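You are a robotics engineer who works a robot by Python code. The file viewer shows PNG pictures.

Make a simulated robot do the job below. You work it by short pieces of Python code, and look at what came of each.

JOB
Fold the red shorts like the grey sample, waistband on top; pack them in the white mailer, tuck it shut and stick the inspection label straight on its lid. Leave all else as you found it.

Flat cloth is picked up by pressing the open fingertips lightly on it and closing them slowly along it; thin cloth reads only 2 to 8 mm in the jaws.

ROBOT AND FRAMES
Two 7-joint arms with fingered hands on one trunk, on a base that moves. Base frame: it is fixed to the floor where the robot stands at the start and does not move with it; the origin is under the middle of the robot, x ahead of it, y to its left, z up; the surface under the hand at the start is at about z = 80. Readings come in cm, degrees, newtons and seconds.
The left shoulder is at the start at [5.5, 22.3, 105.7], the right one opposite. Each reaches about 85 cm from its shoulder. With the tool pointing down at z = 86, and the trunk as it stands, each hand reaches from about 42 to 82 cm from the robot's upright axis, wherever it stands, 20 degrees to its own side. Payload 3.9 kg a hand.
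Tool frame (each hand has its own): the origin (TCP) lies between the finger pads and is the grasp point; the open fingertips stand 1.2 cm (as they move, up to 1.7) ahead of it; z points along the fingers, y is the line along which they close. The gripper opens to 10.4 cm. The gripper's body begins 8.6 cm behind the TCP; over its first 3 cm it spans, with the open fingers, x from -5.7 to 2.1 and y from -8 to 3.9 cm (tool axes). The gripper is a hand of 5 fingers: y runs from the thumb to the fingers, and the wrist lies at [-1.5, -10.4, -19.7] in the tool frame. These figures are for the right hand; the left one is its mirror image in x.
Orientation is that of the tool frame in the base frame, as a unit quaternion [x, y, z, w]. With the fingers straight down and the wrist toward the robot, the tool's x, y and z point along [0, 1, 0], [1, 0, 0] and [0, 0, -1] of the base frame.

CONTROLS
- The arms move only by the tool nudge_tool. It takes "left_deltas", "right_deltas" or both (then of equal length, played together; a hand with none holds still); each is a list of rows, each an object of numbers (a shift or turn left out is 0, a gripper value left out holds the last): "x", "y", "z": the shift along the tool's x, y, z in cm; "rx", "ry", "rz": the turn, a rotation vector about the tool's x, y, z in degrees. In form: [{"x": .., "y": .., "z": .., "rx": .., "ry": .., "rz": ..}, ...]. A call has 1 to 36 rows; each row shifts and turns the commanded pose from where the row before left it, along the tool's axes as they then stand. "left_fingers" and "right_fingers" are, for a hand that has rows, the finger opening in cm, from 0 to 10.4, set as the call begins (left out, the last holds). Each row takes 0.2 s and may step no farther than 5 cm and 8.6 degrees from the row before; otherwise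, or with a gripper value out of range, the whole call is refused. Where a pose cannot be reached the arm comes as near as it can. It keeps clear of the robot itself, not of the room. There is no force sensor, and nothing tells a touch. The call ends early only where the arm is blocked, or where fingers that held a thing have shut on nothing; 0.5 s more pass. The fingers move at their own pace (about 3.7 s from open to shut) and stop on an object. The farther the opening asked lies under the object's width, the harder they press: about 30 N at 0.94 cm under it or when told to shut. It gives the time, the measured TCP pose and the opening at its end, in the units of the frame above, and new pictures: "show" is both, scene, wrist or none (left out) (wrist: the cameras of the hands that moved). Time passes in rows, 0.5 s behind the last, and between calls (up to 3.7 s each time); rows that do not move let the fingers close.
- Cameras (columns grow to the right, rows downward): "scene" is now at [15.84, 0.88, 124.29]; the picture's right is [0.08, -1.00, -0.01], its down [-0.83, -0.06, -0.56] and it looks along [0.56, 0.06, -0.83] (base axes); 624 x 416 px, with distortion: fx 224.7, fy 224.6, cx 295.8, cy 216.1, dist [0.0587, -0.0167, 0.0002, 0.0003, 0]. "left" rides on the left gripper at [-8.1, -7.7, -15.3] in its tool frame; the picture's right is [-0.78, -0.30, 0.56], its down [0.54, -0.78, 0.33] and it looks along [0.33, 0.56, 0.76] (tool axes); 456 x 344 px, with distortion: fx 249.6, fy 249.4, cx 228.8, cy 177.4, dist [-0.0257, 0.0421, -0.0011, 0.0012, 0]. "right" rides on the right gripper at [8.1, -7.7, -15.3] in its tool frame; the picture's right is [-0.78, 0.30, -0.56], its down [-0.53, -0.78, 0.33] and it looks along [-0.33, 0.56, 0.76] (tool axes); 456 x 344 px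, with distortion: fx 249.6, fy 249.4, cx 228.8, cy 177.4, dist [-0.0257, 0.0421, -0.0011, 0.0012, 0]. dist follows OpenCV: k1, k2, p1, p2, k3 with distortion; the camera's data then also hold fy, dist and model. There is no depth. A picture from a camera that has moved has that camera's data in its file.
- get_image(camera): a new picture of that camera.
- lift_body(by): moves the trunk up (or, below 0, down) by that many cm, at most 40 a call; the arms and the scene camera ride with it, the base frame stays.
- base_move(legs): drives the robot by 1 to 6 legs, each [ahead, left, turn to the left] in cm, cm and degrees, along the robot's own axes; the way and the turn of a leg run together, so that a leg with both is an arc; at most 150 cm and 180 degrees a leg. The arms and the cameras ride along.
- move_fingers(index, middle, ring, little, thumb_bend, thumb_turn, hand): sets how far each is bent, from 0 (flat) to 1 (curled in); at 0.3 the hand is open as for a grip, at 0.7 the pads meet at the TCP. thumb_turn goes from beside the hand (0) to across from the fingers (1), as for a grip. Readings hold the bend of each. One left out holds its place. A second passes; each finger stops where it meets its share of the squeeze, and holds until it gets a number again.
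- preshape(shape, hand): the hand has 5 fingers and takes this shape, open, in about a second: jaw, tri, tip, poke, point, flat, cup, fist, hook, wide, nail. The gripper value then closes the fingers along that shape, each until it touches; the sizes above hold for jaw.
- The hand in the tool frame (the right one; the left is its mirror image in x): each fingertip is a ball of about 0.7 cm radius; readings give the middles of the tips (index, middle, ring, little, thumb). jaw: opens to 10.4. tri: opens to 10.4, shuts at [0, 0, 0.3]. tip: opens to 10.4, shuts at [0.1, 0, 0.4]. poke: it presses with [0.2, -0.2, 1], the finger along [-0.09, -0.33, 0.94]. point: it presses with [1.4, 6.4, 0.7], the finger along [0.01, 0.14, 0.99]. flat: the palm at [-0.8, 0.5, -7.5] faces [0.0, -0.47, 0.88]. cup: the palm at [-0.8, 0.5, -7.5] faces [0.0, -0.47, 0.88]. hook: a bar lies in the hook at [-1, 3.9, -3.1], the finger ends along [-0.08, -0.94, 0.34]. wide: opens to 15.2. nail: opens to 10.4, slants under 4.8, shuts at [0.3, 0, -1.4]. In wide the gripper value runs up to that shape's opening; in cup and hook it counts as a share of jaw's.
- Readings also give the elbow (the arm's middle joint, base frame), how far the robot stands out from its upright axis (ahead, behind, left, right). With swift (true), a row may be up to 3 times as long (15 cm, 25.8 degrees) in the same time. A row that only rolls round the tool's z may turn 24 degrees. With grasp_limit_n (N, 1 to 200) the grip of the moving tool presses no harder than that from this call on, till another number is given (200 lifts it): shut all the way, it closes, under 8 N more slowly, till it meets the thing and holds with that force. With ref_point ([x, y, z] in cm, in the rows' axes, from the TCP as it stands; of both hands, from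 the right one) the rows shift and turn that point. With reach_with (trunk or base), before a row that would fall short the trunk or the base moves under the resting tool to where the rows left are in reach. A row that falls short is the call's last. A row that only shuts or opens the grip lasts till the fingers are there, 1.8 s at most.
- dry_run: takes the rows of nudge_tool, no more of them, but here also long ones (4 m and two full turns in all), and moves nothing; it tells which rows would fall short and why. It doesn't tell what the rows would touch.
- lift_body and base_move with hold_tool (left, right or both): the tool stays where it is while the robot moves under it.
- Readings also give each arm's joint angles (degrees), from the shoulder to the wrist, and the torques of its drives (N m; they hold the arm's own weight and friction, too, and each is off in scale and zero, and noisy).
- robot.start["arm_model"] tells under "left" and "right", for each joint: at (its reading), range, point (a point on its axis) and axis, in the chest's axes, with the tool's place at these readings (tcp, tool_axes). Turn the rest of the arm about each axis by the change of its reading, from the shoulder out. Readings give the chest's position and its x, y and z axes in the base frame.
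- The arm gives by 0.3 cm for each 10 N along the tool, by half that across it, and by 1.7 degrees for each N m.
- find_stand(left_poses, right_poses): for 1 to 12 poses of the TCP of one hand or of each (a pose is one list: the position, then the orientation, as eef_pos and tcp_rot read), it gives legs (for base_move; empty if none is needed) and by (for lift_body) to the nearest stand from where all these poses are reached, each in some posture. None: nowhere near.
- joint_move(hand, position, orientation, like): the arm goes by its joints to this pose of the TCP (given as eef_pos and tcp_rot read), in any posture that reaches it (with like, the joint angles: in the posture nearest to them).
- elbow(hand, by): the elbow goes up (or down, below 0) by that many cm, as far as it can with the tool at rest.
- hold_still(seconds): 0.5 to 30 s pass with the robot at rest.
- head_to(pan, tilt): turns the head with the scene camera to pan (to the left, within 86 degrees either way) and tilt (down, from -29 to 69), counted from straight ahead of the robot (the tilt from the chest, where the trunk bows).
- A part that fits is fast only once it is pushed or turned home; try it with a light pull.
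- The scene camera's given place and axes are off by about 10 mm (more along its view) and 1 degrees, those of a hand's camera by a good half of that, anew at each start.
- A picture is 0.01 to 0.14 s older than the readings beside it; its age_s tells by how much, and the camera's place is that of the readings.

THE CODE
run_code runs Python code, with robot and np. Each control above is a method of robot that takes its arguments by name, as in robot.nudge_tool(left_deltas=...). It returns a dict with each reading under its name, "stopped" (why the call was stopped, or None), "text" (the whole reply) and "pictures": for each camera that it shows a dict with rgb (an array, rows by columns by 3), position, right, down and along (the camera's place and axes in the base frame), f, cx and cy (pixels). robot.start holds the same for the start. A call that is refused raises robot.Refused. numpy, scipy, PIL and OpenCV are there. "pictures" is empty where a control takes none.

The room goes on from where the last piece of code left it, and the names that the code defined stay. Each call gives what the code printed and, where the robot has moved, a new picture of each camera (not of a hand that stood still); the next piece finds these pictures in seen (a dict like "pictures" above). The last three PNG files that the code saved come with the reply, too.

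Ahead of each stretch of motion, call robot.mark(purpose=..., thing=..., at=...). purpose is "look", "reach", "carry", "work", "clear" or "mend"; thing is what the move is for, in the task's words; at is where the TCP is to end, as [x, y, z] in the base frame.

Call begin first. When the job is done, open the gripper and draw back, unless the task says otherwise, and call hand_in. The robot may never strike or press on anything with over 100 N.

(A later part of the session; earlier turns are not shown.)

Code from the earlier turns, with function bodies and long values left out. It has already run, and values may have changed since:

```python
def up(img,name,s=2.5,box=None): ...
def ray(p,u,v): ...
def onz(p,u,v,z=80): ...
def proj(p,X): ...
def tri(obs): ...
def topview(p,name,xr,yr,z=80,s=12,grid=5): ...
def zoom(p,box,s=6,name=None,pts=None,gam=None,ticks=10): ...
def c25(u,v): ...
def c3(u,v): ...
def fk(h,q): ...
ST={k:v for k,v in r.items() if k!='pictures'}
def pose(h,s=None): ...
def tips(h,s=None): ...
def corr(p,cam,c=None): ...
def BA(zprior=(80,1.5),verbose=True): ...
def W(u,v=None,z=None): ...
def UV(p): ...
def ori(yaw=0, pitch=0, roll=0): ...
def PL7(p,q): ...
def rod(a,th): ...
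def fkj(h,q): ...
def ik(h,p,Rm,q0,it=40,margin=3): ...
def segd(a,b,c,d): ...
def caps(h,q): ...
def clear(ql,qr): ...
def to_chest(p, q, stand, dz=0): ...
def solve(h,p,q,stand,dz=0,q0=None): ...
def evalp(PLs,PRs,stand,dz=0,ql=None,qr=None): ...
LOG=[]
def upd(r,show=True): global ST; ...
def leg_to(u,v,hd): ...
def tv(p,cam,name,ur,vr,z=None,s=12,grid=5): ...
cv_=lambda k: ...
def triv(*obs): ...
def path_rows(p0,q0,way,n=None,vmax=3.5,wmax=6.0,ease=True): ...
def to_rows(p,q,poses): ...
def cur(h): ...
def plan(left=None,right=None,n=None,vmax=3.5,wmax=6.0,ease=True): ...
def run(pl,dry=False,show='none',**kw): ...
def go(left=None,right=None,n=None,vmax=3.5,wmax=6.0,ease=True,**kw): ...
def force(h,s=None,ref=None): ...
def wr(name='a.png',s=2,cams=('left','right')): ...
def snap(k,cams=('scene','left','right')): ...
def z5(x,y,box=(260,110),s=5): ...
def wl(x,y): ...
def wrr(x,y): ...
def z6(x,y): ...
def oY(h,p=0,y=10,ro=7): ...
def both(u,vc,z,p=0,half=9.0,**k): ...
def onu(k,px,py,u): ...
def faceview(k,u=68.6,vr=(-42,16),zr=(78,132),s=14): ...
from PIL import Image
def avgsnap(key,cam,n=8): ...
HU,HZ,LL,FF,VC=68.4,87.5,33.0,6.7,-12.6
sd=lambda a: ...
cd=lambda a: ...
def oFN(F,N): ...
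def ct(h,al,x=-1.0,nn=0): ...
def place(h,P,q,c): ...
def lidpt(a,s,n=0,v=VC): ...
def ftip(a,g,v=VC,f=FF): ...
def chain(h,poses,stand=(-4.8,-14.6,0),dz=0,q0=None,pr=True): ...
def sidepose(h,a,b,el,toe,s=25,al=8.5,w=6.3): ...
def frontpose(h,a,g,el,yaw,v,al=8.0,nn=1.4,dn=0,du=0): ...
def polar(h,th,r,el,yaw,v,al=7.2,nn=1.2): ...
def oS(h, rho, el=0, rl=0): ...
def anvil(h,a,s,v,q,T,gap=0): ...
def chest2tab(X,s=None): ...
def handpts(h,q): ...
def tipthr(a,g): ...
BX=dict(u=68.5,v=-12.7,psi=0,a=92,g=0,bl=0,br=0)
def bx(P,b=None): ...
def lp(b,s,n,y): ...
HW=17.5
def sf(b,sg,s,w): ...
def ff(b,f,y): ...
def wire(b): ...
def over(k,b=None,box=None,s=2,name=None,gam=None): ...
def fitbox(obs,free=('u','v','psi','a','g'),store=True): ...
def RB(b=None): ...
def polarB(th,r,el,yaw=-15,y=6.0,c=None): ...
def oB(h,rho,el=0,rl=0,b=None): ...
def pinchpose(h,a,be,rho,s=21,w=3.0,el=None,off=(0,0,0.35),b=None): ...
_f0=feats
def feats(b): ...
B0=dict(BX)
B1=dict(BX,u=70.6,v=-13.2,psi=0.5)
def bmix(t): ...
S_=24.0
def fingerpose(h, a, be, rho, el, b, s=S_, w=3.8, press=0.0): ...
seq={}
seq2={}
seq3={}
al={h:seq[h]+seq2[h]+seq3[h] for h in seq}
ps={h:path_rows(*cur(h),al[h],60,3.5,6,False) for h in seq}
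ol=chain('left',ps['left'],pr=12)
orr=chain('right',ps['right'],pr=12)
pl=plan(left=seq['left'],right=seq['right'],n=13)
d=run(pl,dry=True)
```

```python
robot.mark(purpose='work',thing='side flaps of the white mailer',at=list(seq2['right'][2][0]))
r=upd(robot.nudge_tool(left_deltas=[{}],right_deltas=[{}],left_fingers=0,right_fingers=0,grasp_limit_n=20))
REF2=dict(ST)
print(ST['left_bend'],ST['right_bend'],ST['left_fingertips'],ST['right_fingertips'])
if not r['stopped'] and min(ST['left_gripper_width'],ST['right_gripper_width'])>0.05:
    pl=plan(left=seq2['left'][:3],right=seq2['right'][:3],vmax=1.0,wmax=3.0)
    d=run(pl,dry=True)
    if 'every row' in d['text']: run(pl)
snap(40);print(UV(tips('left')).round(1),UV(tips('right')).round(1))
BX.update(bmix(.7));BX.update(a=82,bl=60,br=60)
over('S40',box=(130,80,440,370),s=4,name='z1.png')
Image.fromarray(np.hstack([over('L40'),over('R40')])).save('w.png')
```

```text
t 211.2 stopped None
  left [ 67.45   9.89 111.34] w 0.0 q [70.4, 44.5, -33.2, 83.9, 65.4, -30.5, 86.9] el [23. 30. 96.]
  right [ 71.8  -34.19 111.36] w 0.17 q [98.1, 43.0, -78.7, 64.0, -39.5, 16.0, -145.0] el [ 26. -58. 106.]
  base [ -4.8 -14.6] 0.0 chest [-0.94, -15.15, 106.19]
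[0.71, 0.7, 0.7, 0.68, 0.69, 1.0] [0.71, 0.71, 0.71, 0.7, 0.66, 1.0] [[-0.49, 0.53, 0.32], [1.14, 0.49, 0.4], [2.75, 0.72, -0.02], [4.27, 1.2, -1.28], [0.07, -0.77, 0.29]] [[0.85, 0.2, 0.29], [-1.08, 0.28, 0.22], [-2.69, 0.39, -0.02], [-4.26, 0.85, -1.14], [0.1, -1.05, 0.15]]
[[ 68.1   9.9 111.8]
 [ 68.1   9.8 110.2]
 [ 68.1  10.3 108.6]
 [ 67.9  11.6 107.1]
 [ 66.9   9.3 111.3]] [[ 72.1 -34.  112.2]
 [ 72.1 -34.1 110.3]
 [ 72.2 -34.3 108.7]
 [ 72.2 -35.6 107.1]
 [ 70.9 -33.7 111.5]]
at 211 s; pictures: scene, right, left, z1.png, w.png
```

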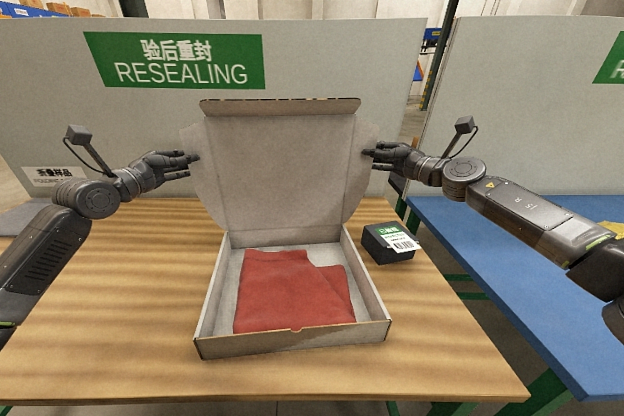

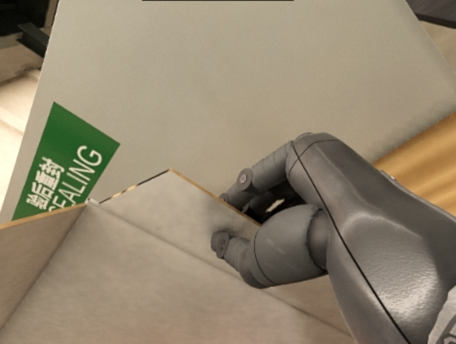

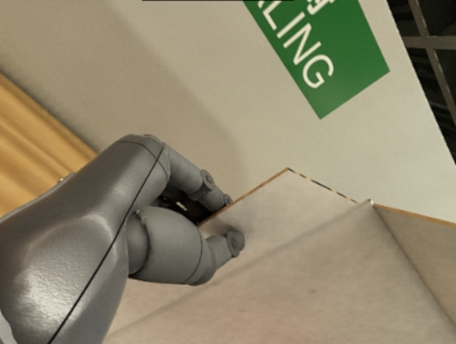

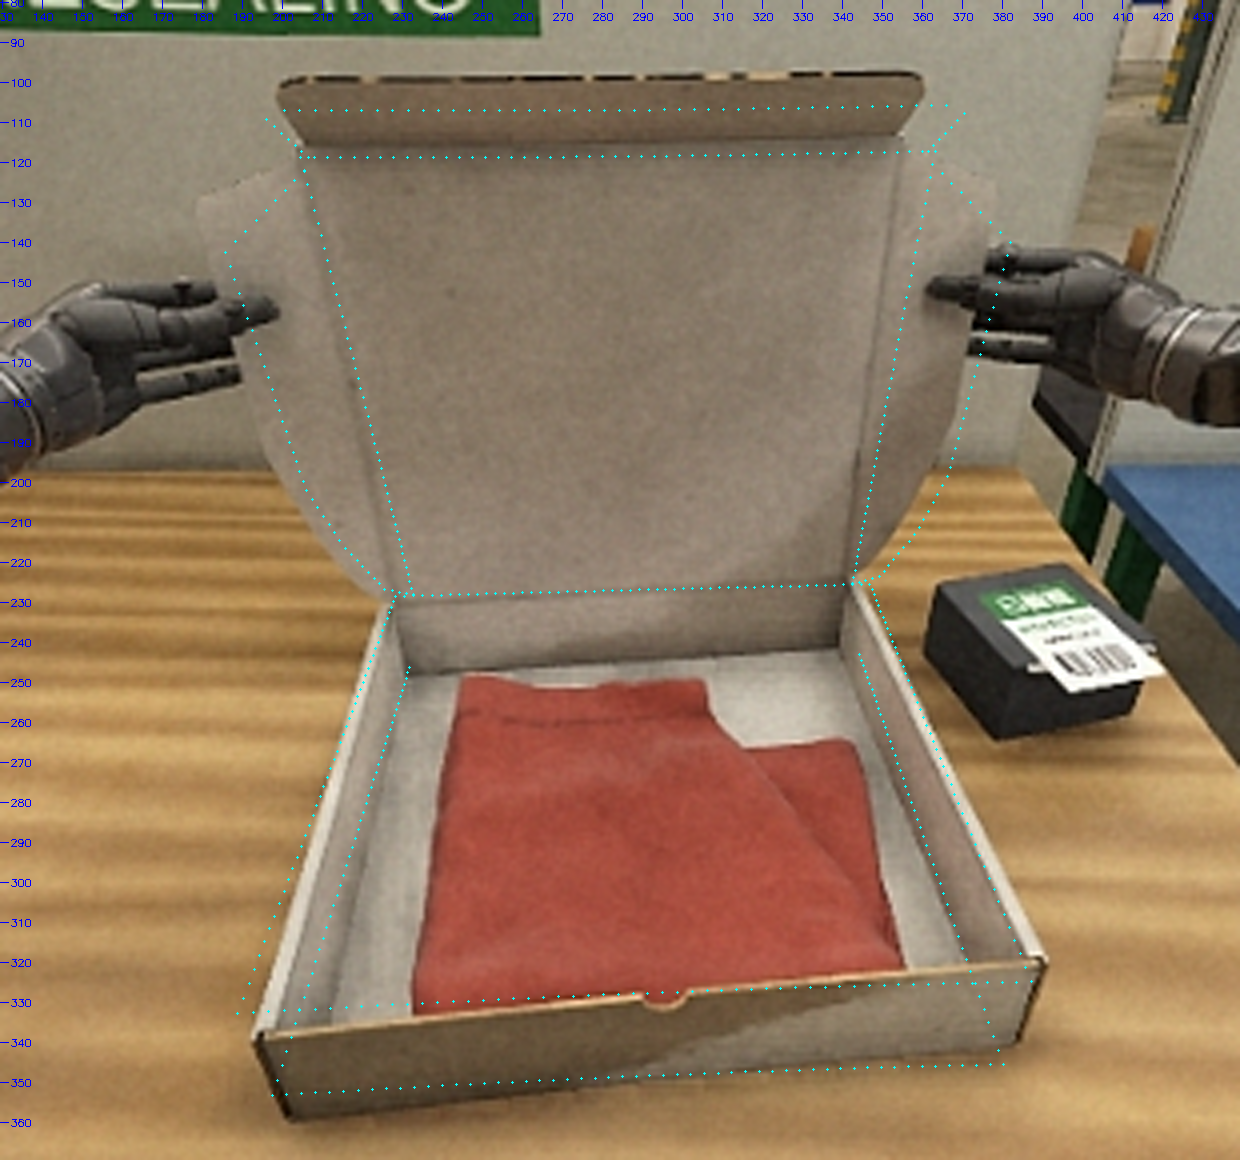

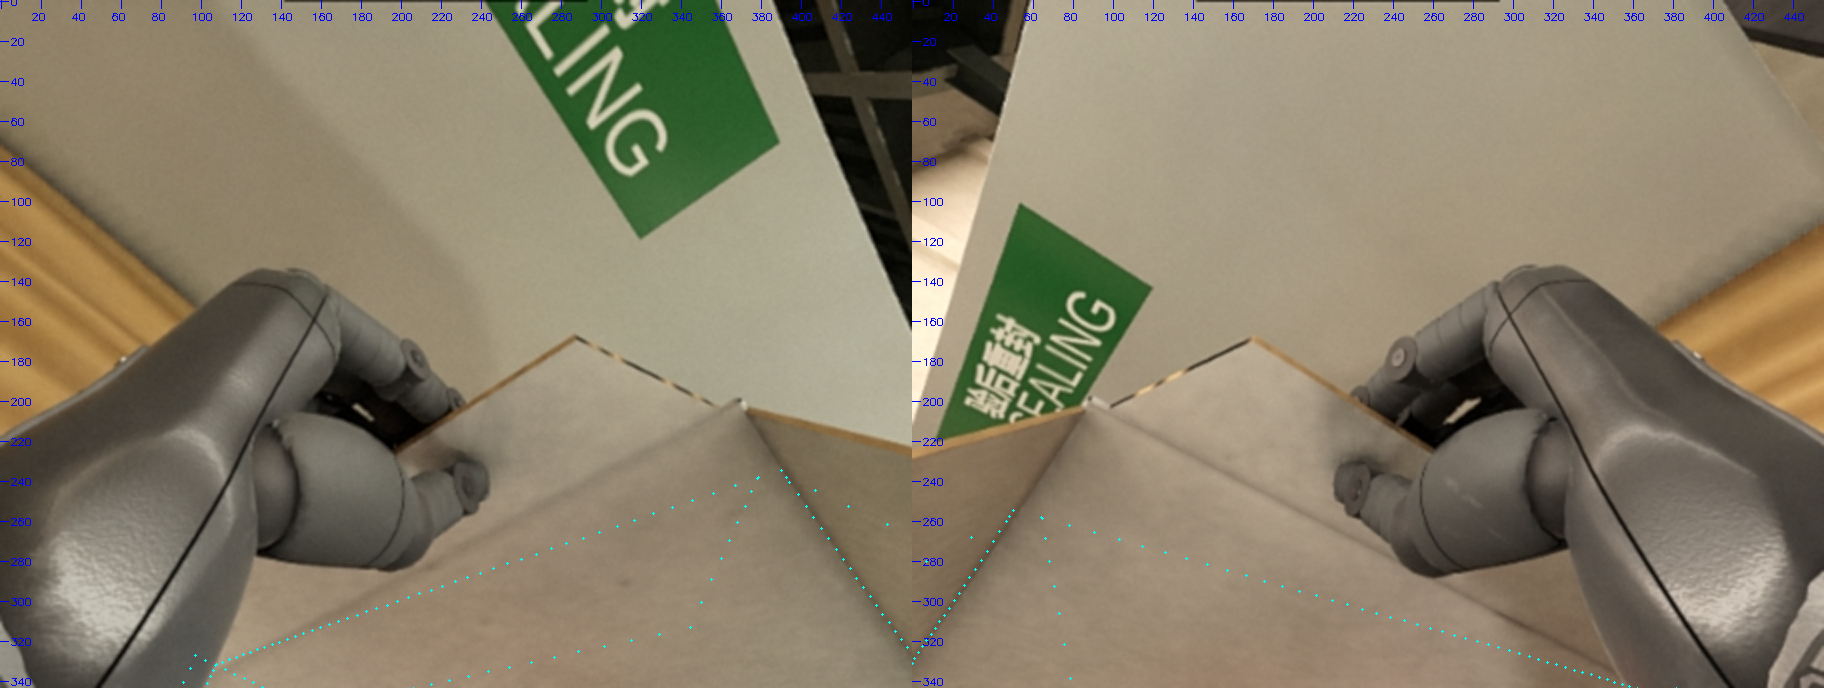

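```python
pl=plan(left=seq2['left'][:3],right=seq2['right'][:3],vmax=1.0,wmax=3.0)
d=run(pl,dry=True)
if 'every row' in d['text']:
    robot.mark(purpose='work',thing='side flaps of the white mailer',at=list(seq2['right'][2][0]))
    run(pl)
snap(41);print(UV(tips('left')).round(1),UV(tips('right')).round(1))
over('S41',box=(130,80,440,370),s=4,name='z1.png')
Image.fromarray(np.hstack([over('L41'),over('R41')])).save('w.png')
```

```text
15 rows: every row is in reach
left fingertips at the last pose, as now bent (base frame): [[62.0, 13.9, 111.1], [62.1, 13.9, 109.5], [62.0, 14.2, 107.9], [61.2, 15.3, 106.3], [61.4, 12.8, 110.6]]
right fingertips at the last pose, as now bent (base frame): [[67.6, -25.5, 111.6], [67.7, -25.6, 109.6], [67.7, -25.8, 108.0], [67.2, -26.9, 106.4], [66.6, -24.7, 110.8]]
t 214.7 stopped None
  left [ 62.37   7.31 111.03] w 0.0 q [56.1, 31.7, -22.5, 109.7, 2.6, -56.5, 126.2] el [23. 24. 88.]
  right [ 63.99 -33.56 110.98] w 0.1 q [134.6, 42.5, -133.4, 105.8, -1.8, -52.6, -148.4] el [ 22. -58. 119.]
  base [ -4.8 -14.6] 0.0 chest [-1.24, -15.17, 106.28]
  err left [-0.18  0.53  0.3 ] [ 0.3 -0.4  0.5]
  err right [ 0.05 -0.59  0.25] [ 0.1 -0.3 -0.6]
[[ 63.    7.6 111.6]
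 [ 63.1   7.6 110. ]
 [ 62.9   7.8 108.3]
 [ 62.3   9.  106.7]
 [ 62.1   6.7 111.1]] [[ 64.4 -33.6 111.4]
 [ 64.5 -33.7 109.9]
 [ 64.4 -33.9 108.3]
 [ 63.7 -34.9 106.7]
 [ 63.6 -32.7 111.1]]
at 215 s; pictures: scene, right, left, z1.png, w.png
```

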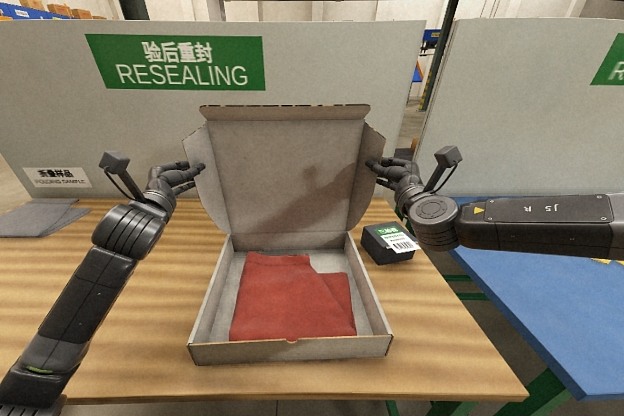

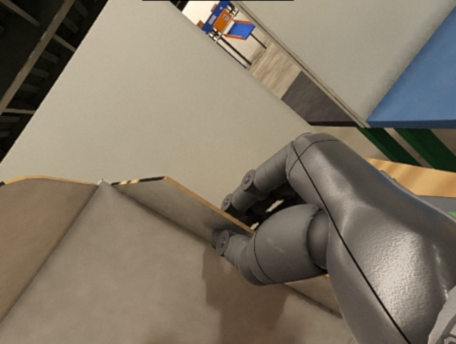

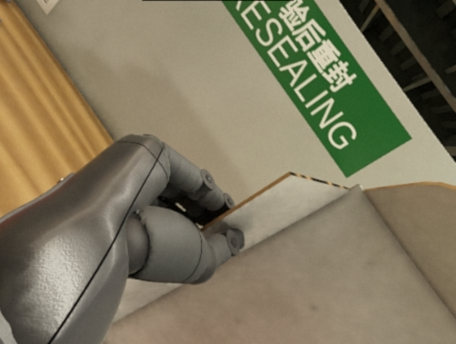

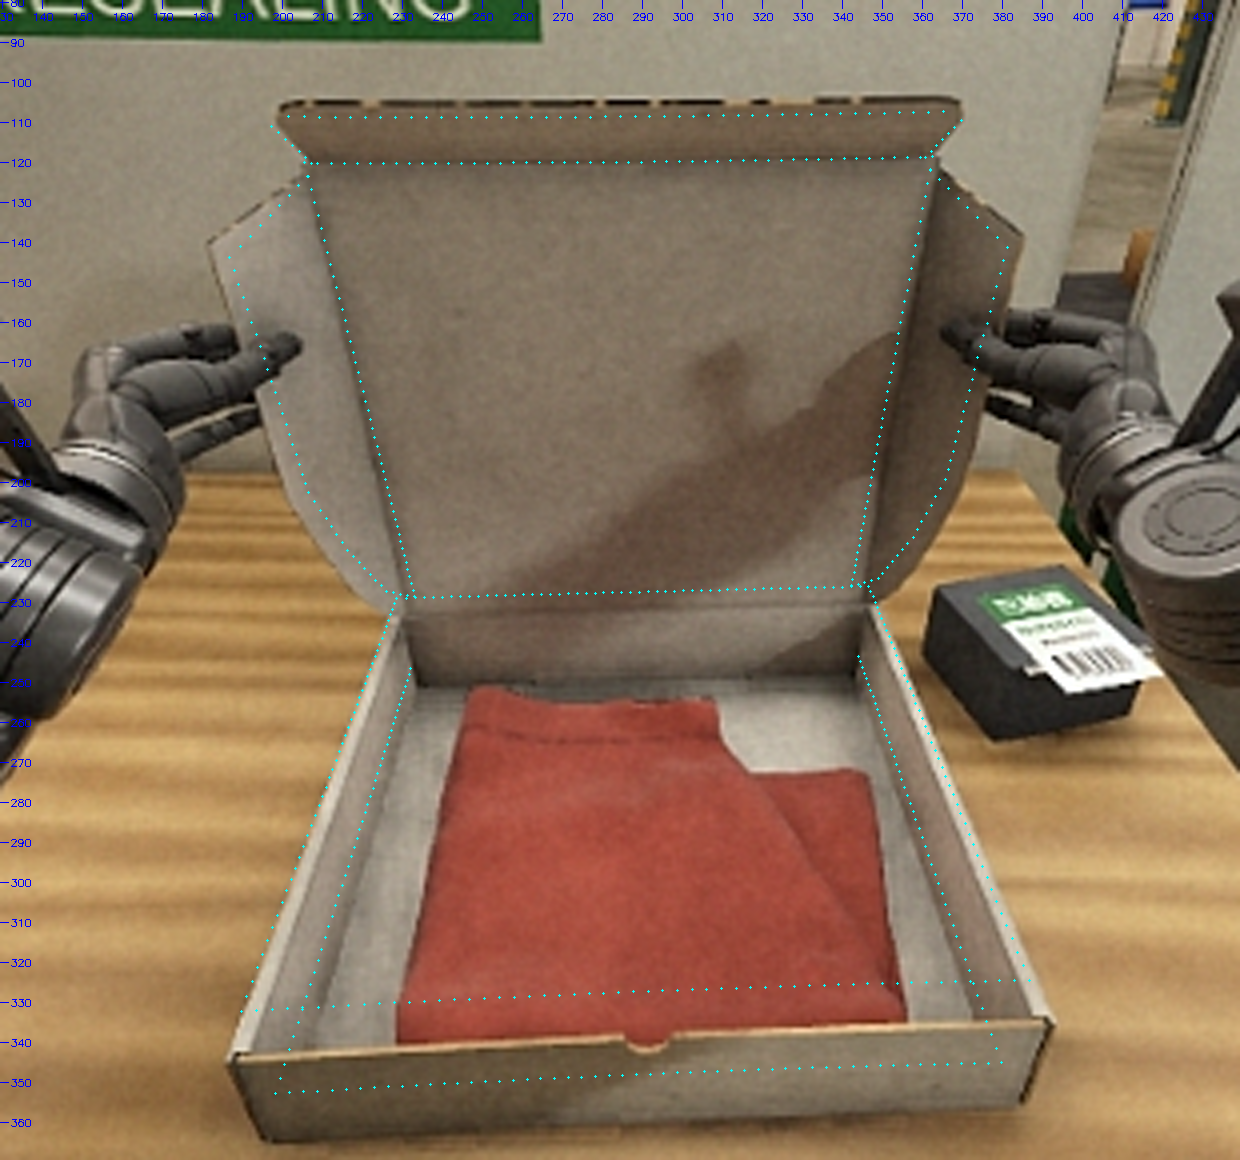

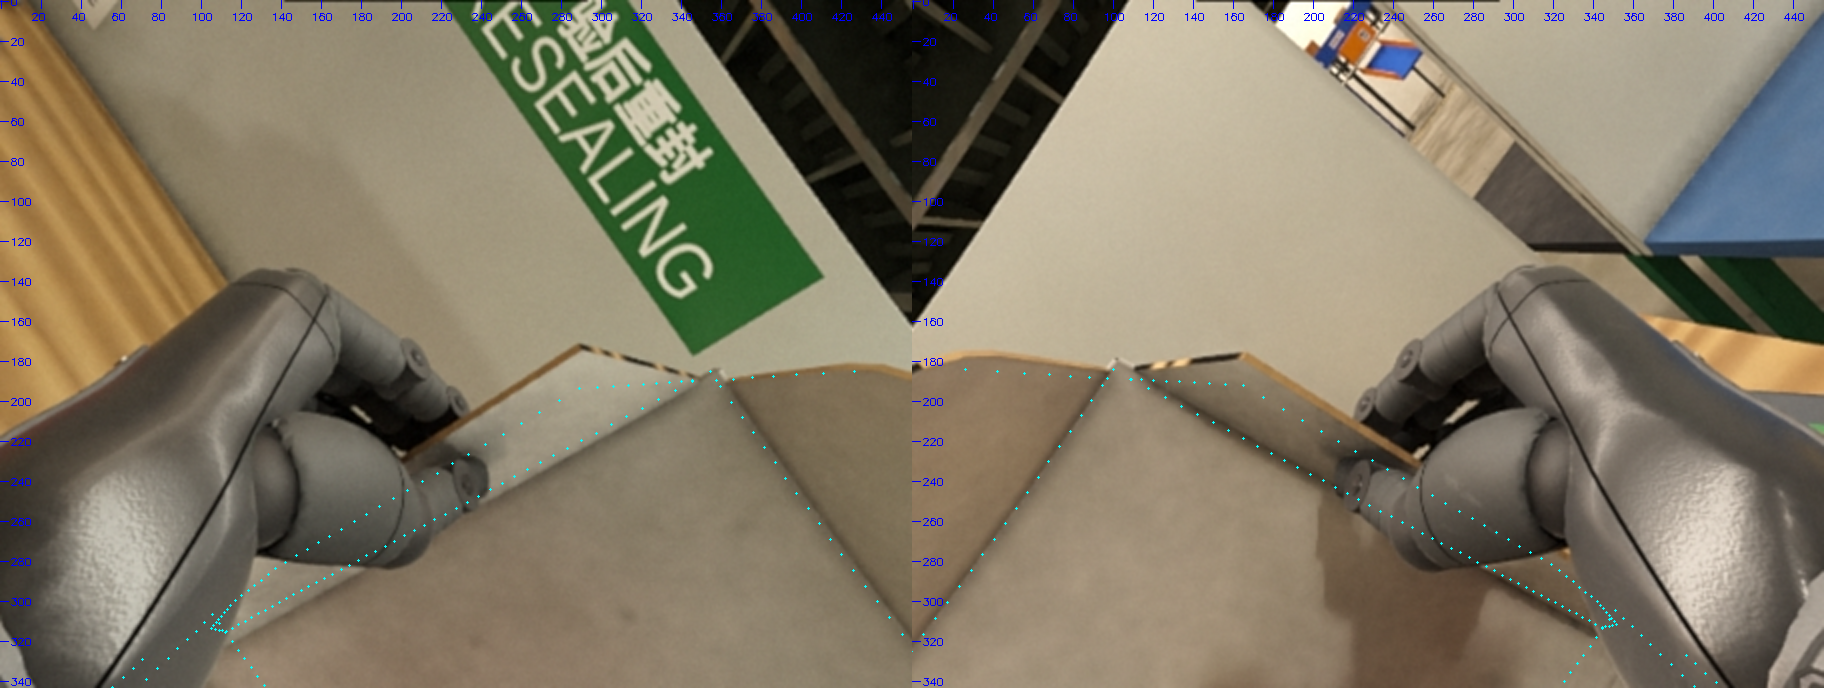

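```python
BX.update(u=68.5,a=85,bl=48,br=48)
fitbox([('S41','ftl',(186.5,342.8)),('S41','ftr',(392.5,334)),('S41','fbl',(196,364.3)),('S41','fbr',(385,355.3)),('S41','cl',(205,120)),('S41','cr',(363.8,118.5)),('S41','fl',(181,140)),('S41','fr',(385,138.5)),
 ('S41','hl',(228.5,233)),('S41','hr',(347.5,230.3)),('S41','tl',(205,105.3)),('S41','tr',(363,103.8)),('L41','fl',(289.5,172)),('L41','cl',(360,186)),('R41','fr',(165.5,176.5)),('R41','cr',(101,180)),('L41','lspot',(314,307.5))],free=('u','v','psi','a','g','bl','br'))
def tolid(P,b=None):
    b=b or BX;d=np.atleast_2d(P)-[b['u'],b['v'],HZ];d=RB(b).inv().apply(d);a=b['a']
    return np.stack([-d[:,0]*cd(a)+d[:,2]*sd(a),-d[:,0]*sd(a)-d[:,2]*cd(a),d[:,1]],1)
def onflap(h,b=None):
    b=b or BX;sg=1 if h=='left' else -1;be=b['bl'] if sg>0 else b['br'];L=tolid(UV(tips(h)),b);y=sg*L[:,2]-HW
    return np.stack([L[:,0],L[:,1]*sd(be)+y*cd(be),y*sd(be)-L[:,1]*cd(be)],1).round(2)
print('s,w,out');print(onflap('left'));print(onflap('right'));print(force('left',ref=REF2),force('right',ref=REF2))
```

```text
{'u': 68.54, 'v': -13.19, 'psi': 2.21, 'a': 85.46, 'g': 55.23, 'bl': 45.02, 'br': 54.83} res [ 1.1  1.   0.6  0.7  0.7  0.   0.4  0.1  2.  -0.7 -0.1 -0.8  1.2  0.
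  0.4 -0.1  1.6 -0.  -0.4 -0.6 -1.2 -0.1  3.1  0.1 -1.4  0.5  0.7  2.2
 -0.9 -0.4 -2.3  0.8 -1.  -3.5]
s,w,out
[[24.38  4.46  0.49]
 [22.75  4.44  0.45]
 [21.11  4.87  0.4 ]
 [19.59  6.16  0.73]
 [24.01  4.49 -0.83]]
[[24.26  4.07  0.5 ]
 [22.74  4.08  0.55]
 [21.13  4.42  0.56]
 [19.6   5.72  0.88]
 [23.94  4.18 -0.75]]
[-2.4 14.   6.4] [-31.2 -21.3   3.4]
at 215 s; pictures: none, as the robot has not moved
```

```python
B2=dict(BX,u=68.5,v=-13.0,psi=1.0);Bn=dict(BX)
def bm(A,B,t): return {k:A[k]+(B[k]-A[k])*t for k in A}
WP=dict(left=4.45,right=4.15);OFF=dict(left=(0,-0.1,0.33),right=(0,-0.35,0.25))
way={h:[pinchpose(h,a,be,rho,s=23.85,w=WP[h],el=el,b=bm(Bn,B2,t),off=OFF[h]) for a,be,rho,el,t in((84,78,57,4.5,.5),(82,100,62,6.5,1))] for h in WP}
for h in way: print(h,UV(cur(h)[0]).round(1),[UV(p).round(1) for p,q in way[h]])
pl=plan(left=way['left'],right=way['right'],vmax=0.6,wmax=2.0)
d=run(pl,dry=True)
if 'every row' in d['text']:
    robot.mark(purpose='work',thing='side flaps of the white mailer',at=list(way['right'][-1][0]))
    run(pl)
snap(42);print(UV(tips('left')).round(1),UV(tips('right')).round(1))
BX.update(B2);BX.update(a=82,bl=92,br=92)
over('S42',box=(130,80,440,370),s=4,name='z1.png')
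Image.fromarray(np.hstack([over('L42'),over('R42')])).save('w.png')
```

```text
left [ 62.6   6.8 110.7] [array([ 61. ,   5.4, 110.7]), array([ 60.3,   3.8, 110.5])]
right [ 63.9 -33.  110.7] [array([ 62.5, -32.1, 110.8]), array([ 61.4, -30.3, 110.5])]
9 rows: every row is in reach
left fingertips at the last pose, as now bent (base frame): [[60.0, 10.9, 110.9], [60.3, 10.9, 109.2], [60.1, 11.0, 107.6], [59.3, 11.9, 106.0], [59.5, 9.7, 110.4]]
right fingertips at the last pose, as now bent (base frame): [[64.8, -23.3, 111.1], [65.0, -23.4, 109.5], [65.0, -23.5, 107.9], [64.2, -24.5, 106.3], [64.1, -22.4, 110.6]]
t 216.9 stopped None
  left [ 60.22   4.71 110.5 ] w 0.1 q [53.7, 22.6, -25.9, 114.8, -18.6, -67.7, 131.3] el [24. 19. 85.]
  right [ 61.45 -31.64 110.64] w 0.23 q [132.8, 34.4, -131.1, 111.7, 6.5, -77.8, -149.6] el [ 25. -54. 120.]
  base [ -4.8 -14.6] 0.0 chest [-1.14, -15.18, 106.24]
  err left [-0.08  0.88  0.02] [0.2 0.3 2. ]
  err right [ 0.07 -1.3   0.1 ] [-0.3  0.  -2.2]
[[ 60.8   5.2 111.3]
 [ 61.    5.3 109.4]
 [ 60.8   5.3 107.8]
 [ 59.9   5.7 106.2]
 [ 60.1   4.  110.7]] [[ 62.1 -32.  111.2]
 [ 62.2 -32.1 109.5]
 [ 62.  -32.  107.9]
 [ 61.1 -32.9 106.3]
 [ 61.2 -30.8 110.8]]
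at 217 s; pictures: scene, right, left, z1.png, w.png
```

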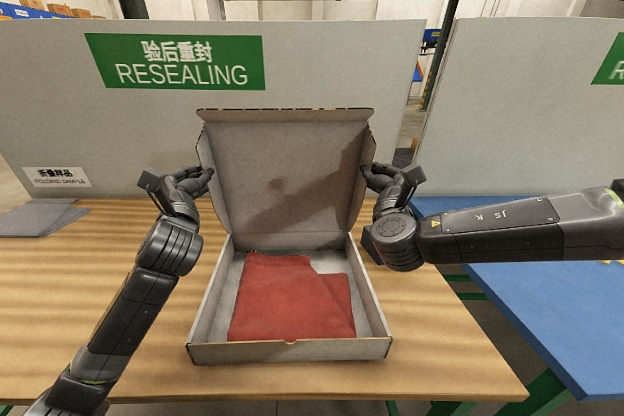

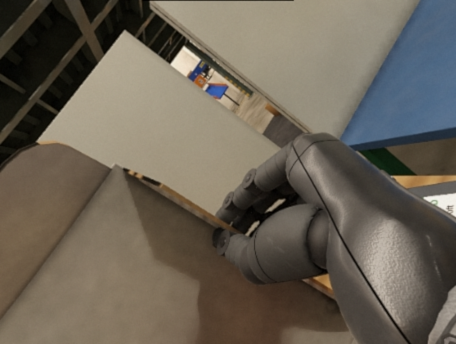

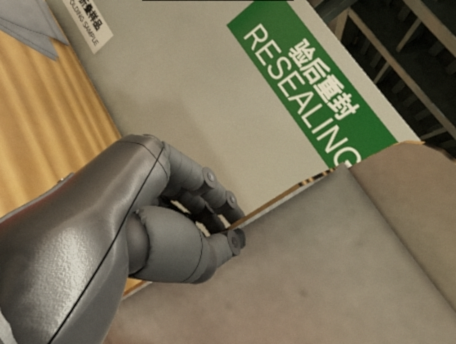

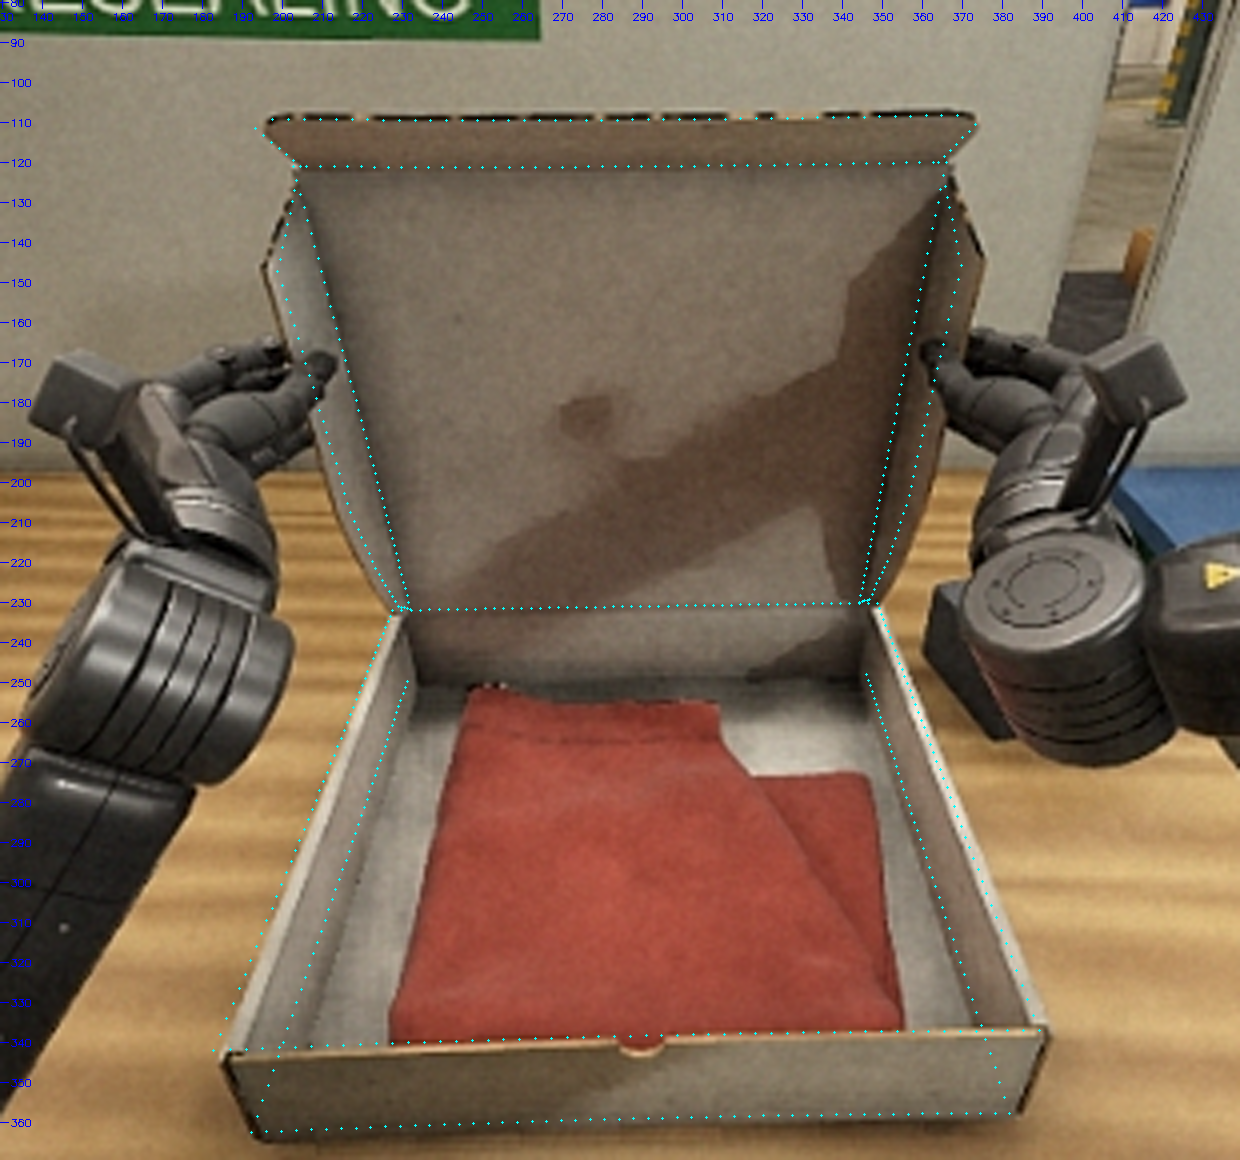

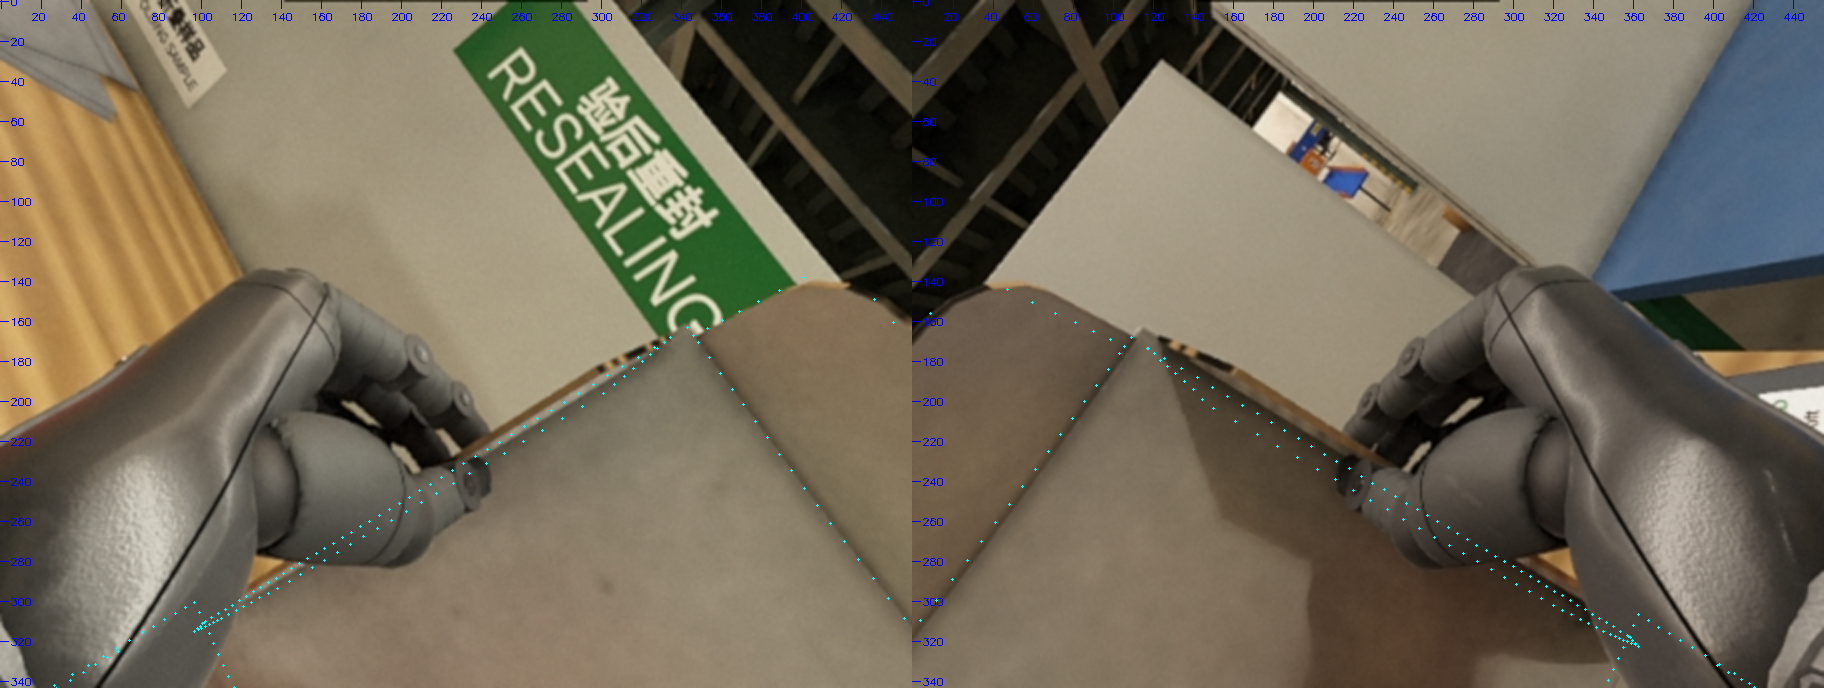

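```python
BX.update(bl=84,br=80)
fitbox([('S42','ftl',(184.3,342.5)),('S42','ftr',(391.5,336)),('S42','fbl',(194,364)),('S42','fbr',(384,357.3)),('S42','cl',(202.5,121)),('S42','cr',(366.5,120)),('S42','fl',(195,146)),('S42','fr',(375,144.5)),
 ('S42','hl',(228.5,232.5)),('S42','hr',(348,230.7)),('S42','tl',(202,109)),('S42','tr',(367,107.8)),('L42','fl',(301,185)),('L42','cl',(345,163)),('R42','fr',(157,185)),('R42','cr',(114,165)),('L42','lspot',(303,292))],free=('u','v','psi','a','g','bl','br'))
print(onflap('left'),onflap('right'))
robot.mark(purpose='work',thing='side flaps of the white mailer',at=list(pose('right')[0]))
try:
    r=upd(robot.move_fingers(thumb_bend=0.12,hand='both'))
except robot.Refused as e:
    print('refused',e)
    upd(robot.move_fingers(thumb_bend=0.12,hand='right'));upd(robot.move_fingers(thumb_bend=0.12,hand='left'))
print(ST['left_bend'],ST['right_bend'],ST['left_fingertips'],ST['right_fingertips'])
for h in('left','right'): print(h,UV(pose(h)[0]-cur(h)[0]).round(2))
snap(43)
over('S43',box=(130,80,440,370),s=4,name='z1.png')
Image.fromarray(np.hstack([over('L43'),over('R43')])).save('w.png')
```

```text
{'u': 68.35, 'v': -13.24, 'psi': 1.47, 'a': 83.22, 'g': 57.33, 'bl': 83.85, 'br': 84.97} res [ 0.9  1.3  0.7  1.2  0.5  0.2  0.6  0.5  2.6 -0.6 -0.4 -1.   1.3 -0.2
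 -0.5 -0.7  1.7  0.2 -0.3 -0.4 -0.8  0.1  1.4  0.1 -1.9  0.8  1.2  3.6
  0.8  0.4 -3.2  1.5 -0.5 -3.4]
[[24.47  4.29  0.68]
 [22.56  4.33  0.79]
 [20.98  4.75  0.72]
 [19.5   5.87  1.03]
 [23.96  4.97 -0.55]] [[24.35  4.    0.76]
 [22.63  4.05  0.86]
 [21.02  4.41  0.74]
 [19.63  5.65  1.45]
 [23.99  4.77 -0.53]]
refused name a hand and at least one of index, middle, ring, little, thumb_bend, thumb_turn, and nothing else
t 218.2 stopped None
  left [ 60.31   4.29 110.49] w 0.07 q [53.6, 22.4, -26.1, 114.6, -18.6, -66.7, 131.7] el [24. 19. 85.]
  right [ 61.38 -30.79 110.53] w 6.24 q [132.6, 34.3, -130.9, 111.9, 5.8, -76.8, -149.2] el [ 25. -54. 120.]
  base [ -4.8 -14.6] 0.0 chest [-1.11, -15.13, 106.23]
t 219.5 stopped None
  left [ 60.32   3.92 110.44] w 6.53 q [53.5, 22.4, -26.2, 114.7, -18.2, -66.2, 131.8] el [24. 19. 85.]
  right [ 61.4  -30.82 110.54] w 6.6 q [132.6, 34.3, -130.8, 111.9, 5.8, -76.7, -149.2] el [ 25. -54. 120.]
  base [ -4.8 -14.6] 0.0 chest [-1.08, -15.2, 106.23]
[0.68, 0.68, 0.7, 0.71, 0.13, 1.0] [0.64, 0.66, 0.7, 0.71, 0.18, 1.0] [[-0.83, 0.8, 0.35], [1.06, 0.94, 0.49], [2.85, 0.77, 0.05], [4.26, 0.52, -1.14], [0.59, -7.03, -0.36]] [[0.5, 0.93, 0.61], [-1.21, 1.1, 0.48], [-2.78, 0.5, 0.0], [-4.24, 0.69, -1.3], [-0.74, -6.92, -0.24]]
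left [ 0.02  0.09 -0.04]
right [ 0.02 -0.48 -0.  ]
at 219 s; pictures: scene, right, left, z1.png, w.png
```

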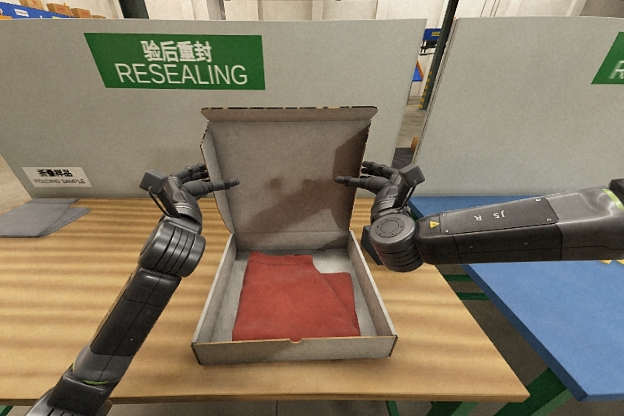

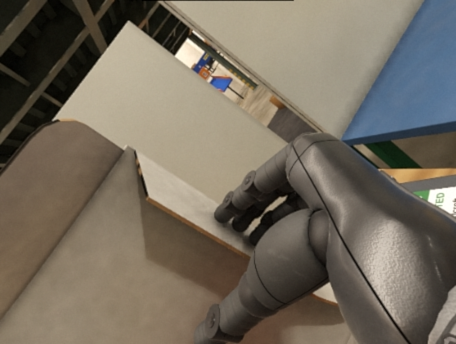

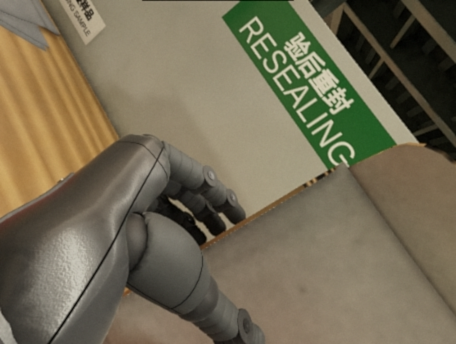

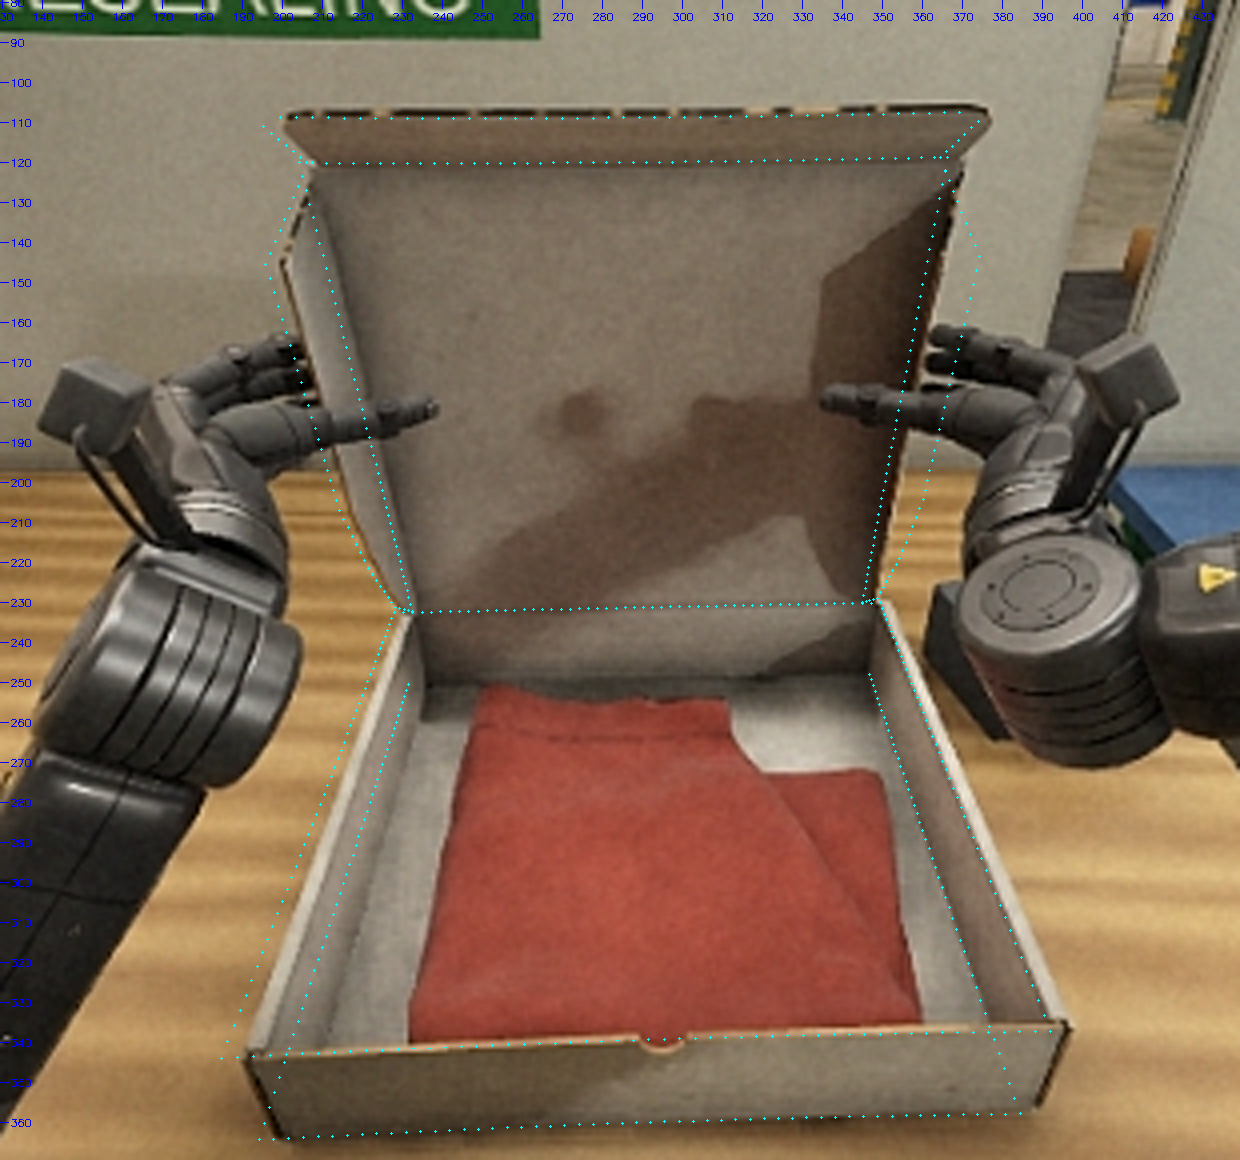

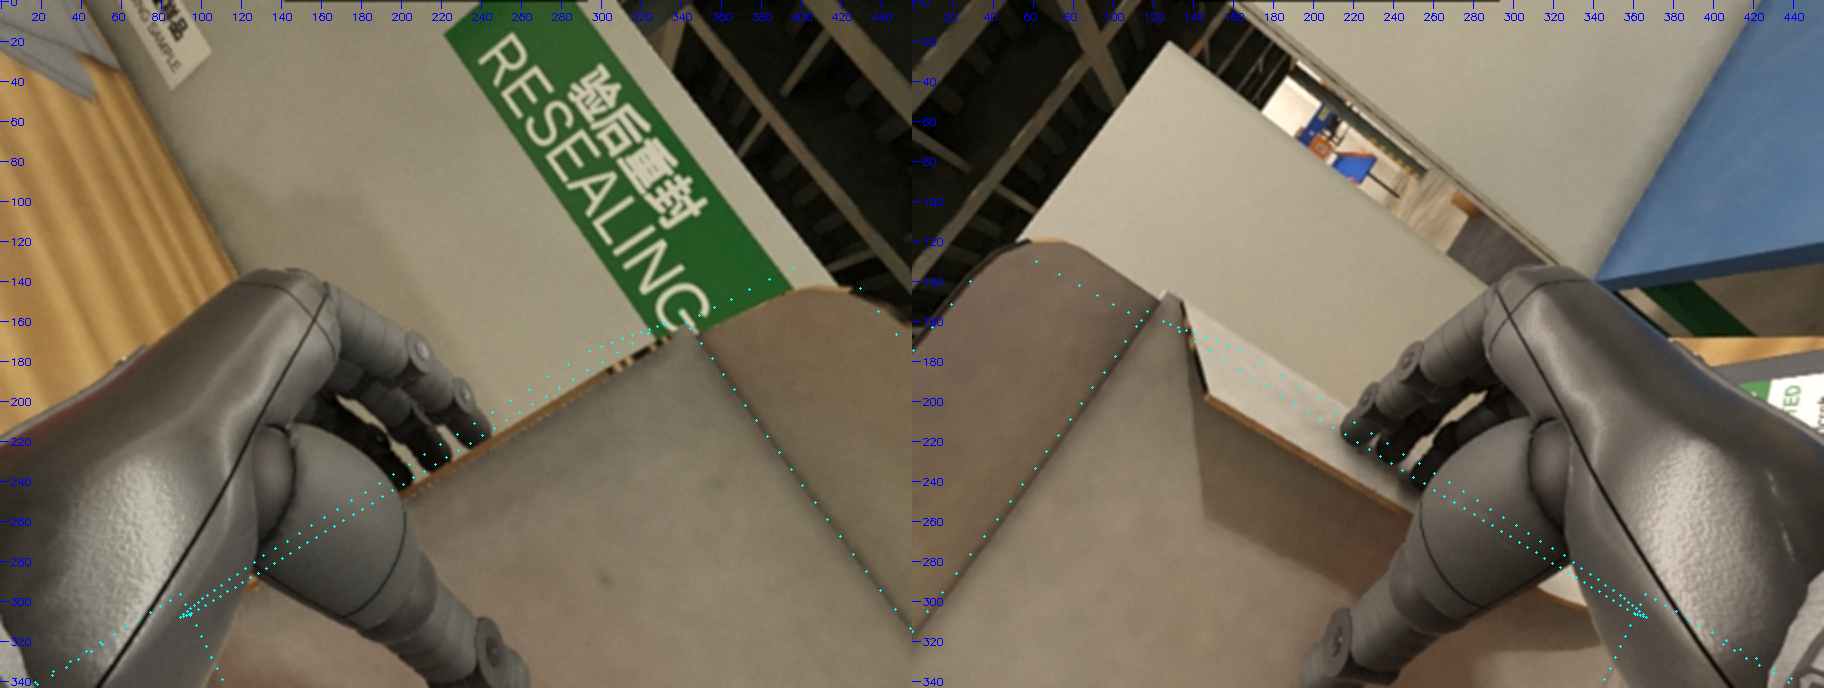

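```python
BX.update(bl=84,br=105)
fitbox([('S43','ftl',(190.7,342.3)),('S43','ftr',(397,334.7)),('S43','fbl',(199,364)),('S43','fbr',(388.5,355.7)),('S43','cl',(207,120.3)),('S43','cr',(370.3,118.7)),('S43','fl',(199.5,144.5)),
 ('S43','hl',(231.5,232.5)),('S43','hr',(350.5,230)),('S43','tl',(206,107.8)),('S43','tr',(371,106)),('L43','fl',(303,185)),('L43','cl',(345,164)),('R43','fr',(146.5,199)),('R43','cr',(125,147)),('L43','lspot',(302,289))],free=('u','v','psi','a','g','bl','br'))
print(onflap('left'));print(onflap('right'))
over('S43',box=(130,80,440,370),s=4,name='z1.png')
Image.fromarray(np.hstack([over('L43'),over('R43')])).save('w.png')
print(force('left',ref=LOG[-1]))
```

```text
{'u': 68.57, 'v': -14.04, 'psi': 1.84, 'a': 83.23, 'g': 55.57, 'bl': 83.05, 'br': 109.29} res [ 0.1  1.   0.   0.9  0.7 -0.2  0.5  0.5  1.8 -0.1 -0.9 -0.2  0.6  1.1
  1.2 -0.  -0.5 -0.4 -0.3 -0.1  1.6  0.2 -1.7  0.9  1.4  2.2 -0.5 -0.4
 -2.   1.3 -0.  -2.6]
[[24.51  4.34  0.73]
 [22.62  4.16  0.81]
 [20.83  4.64  0.81]
 [19.42  5.84  1.01]
 [23.11  7.88 -6.29]]
[[24.28  3.88  0.93]
 [22.58  3.86  1.15]
 [21.01  4.63  1.09]
 [19.56  5.41  2.17]
 [23.04 10.12 -3.91]]
[0. 0. 0.]
at 219 s; pictures: z1.png, w.png
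```

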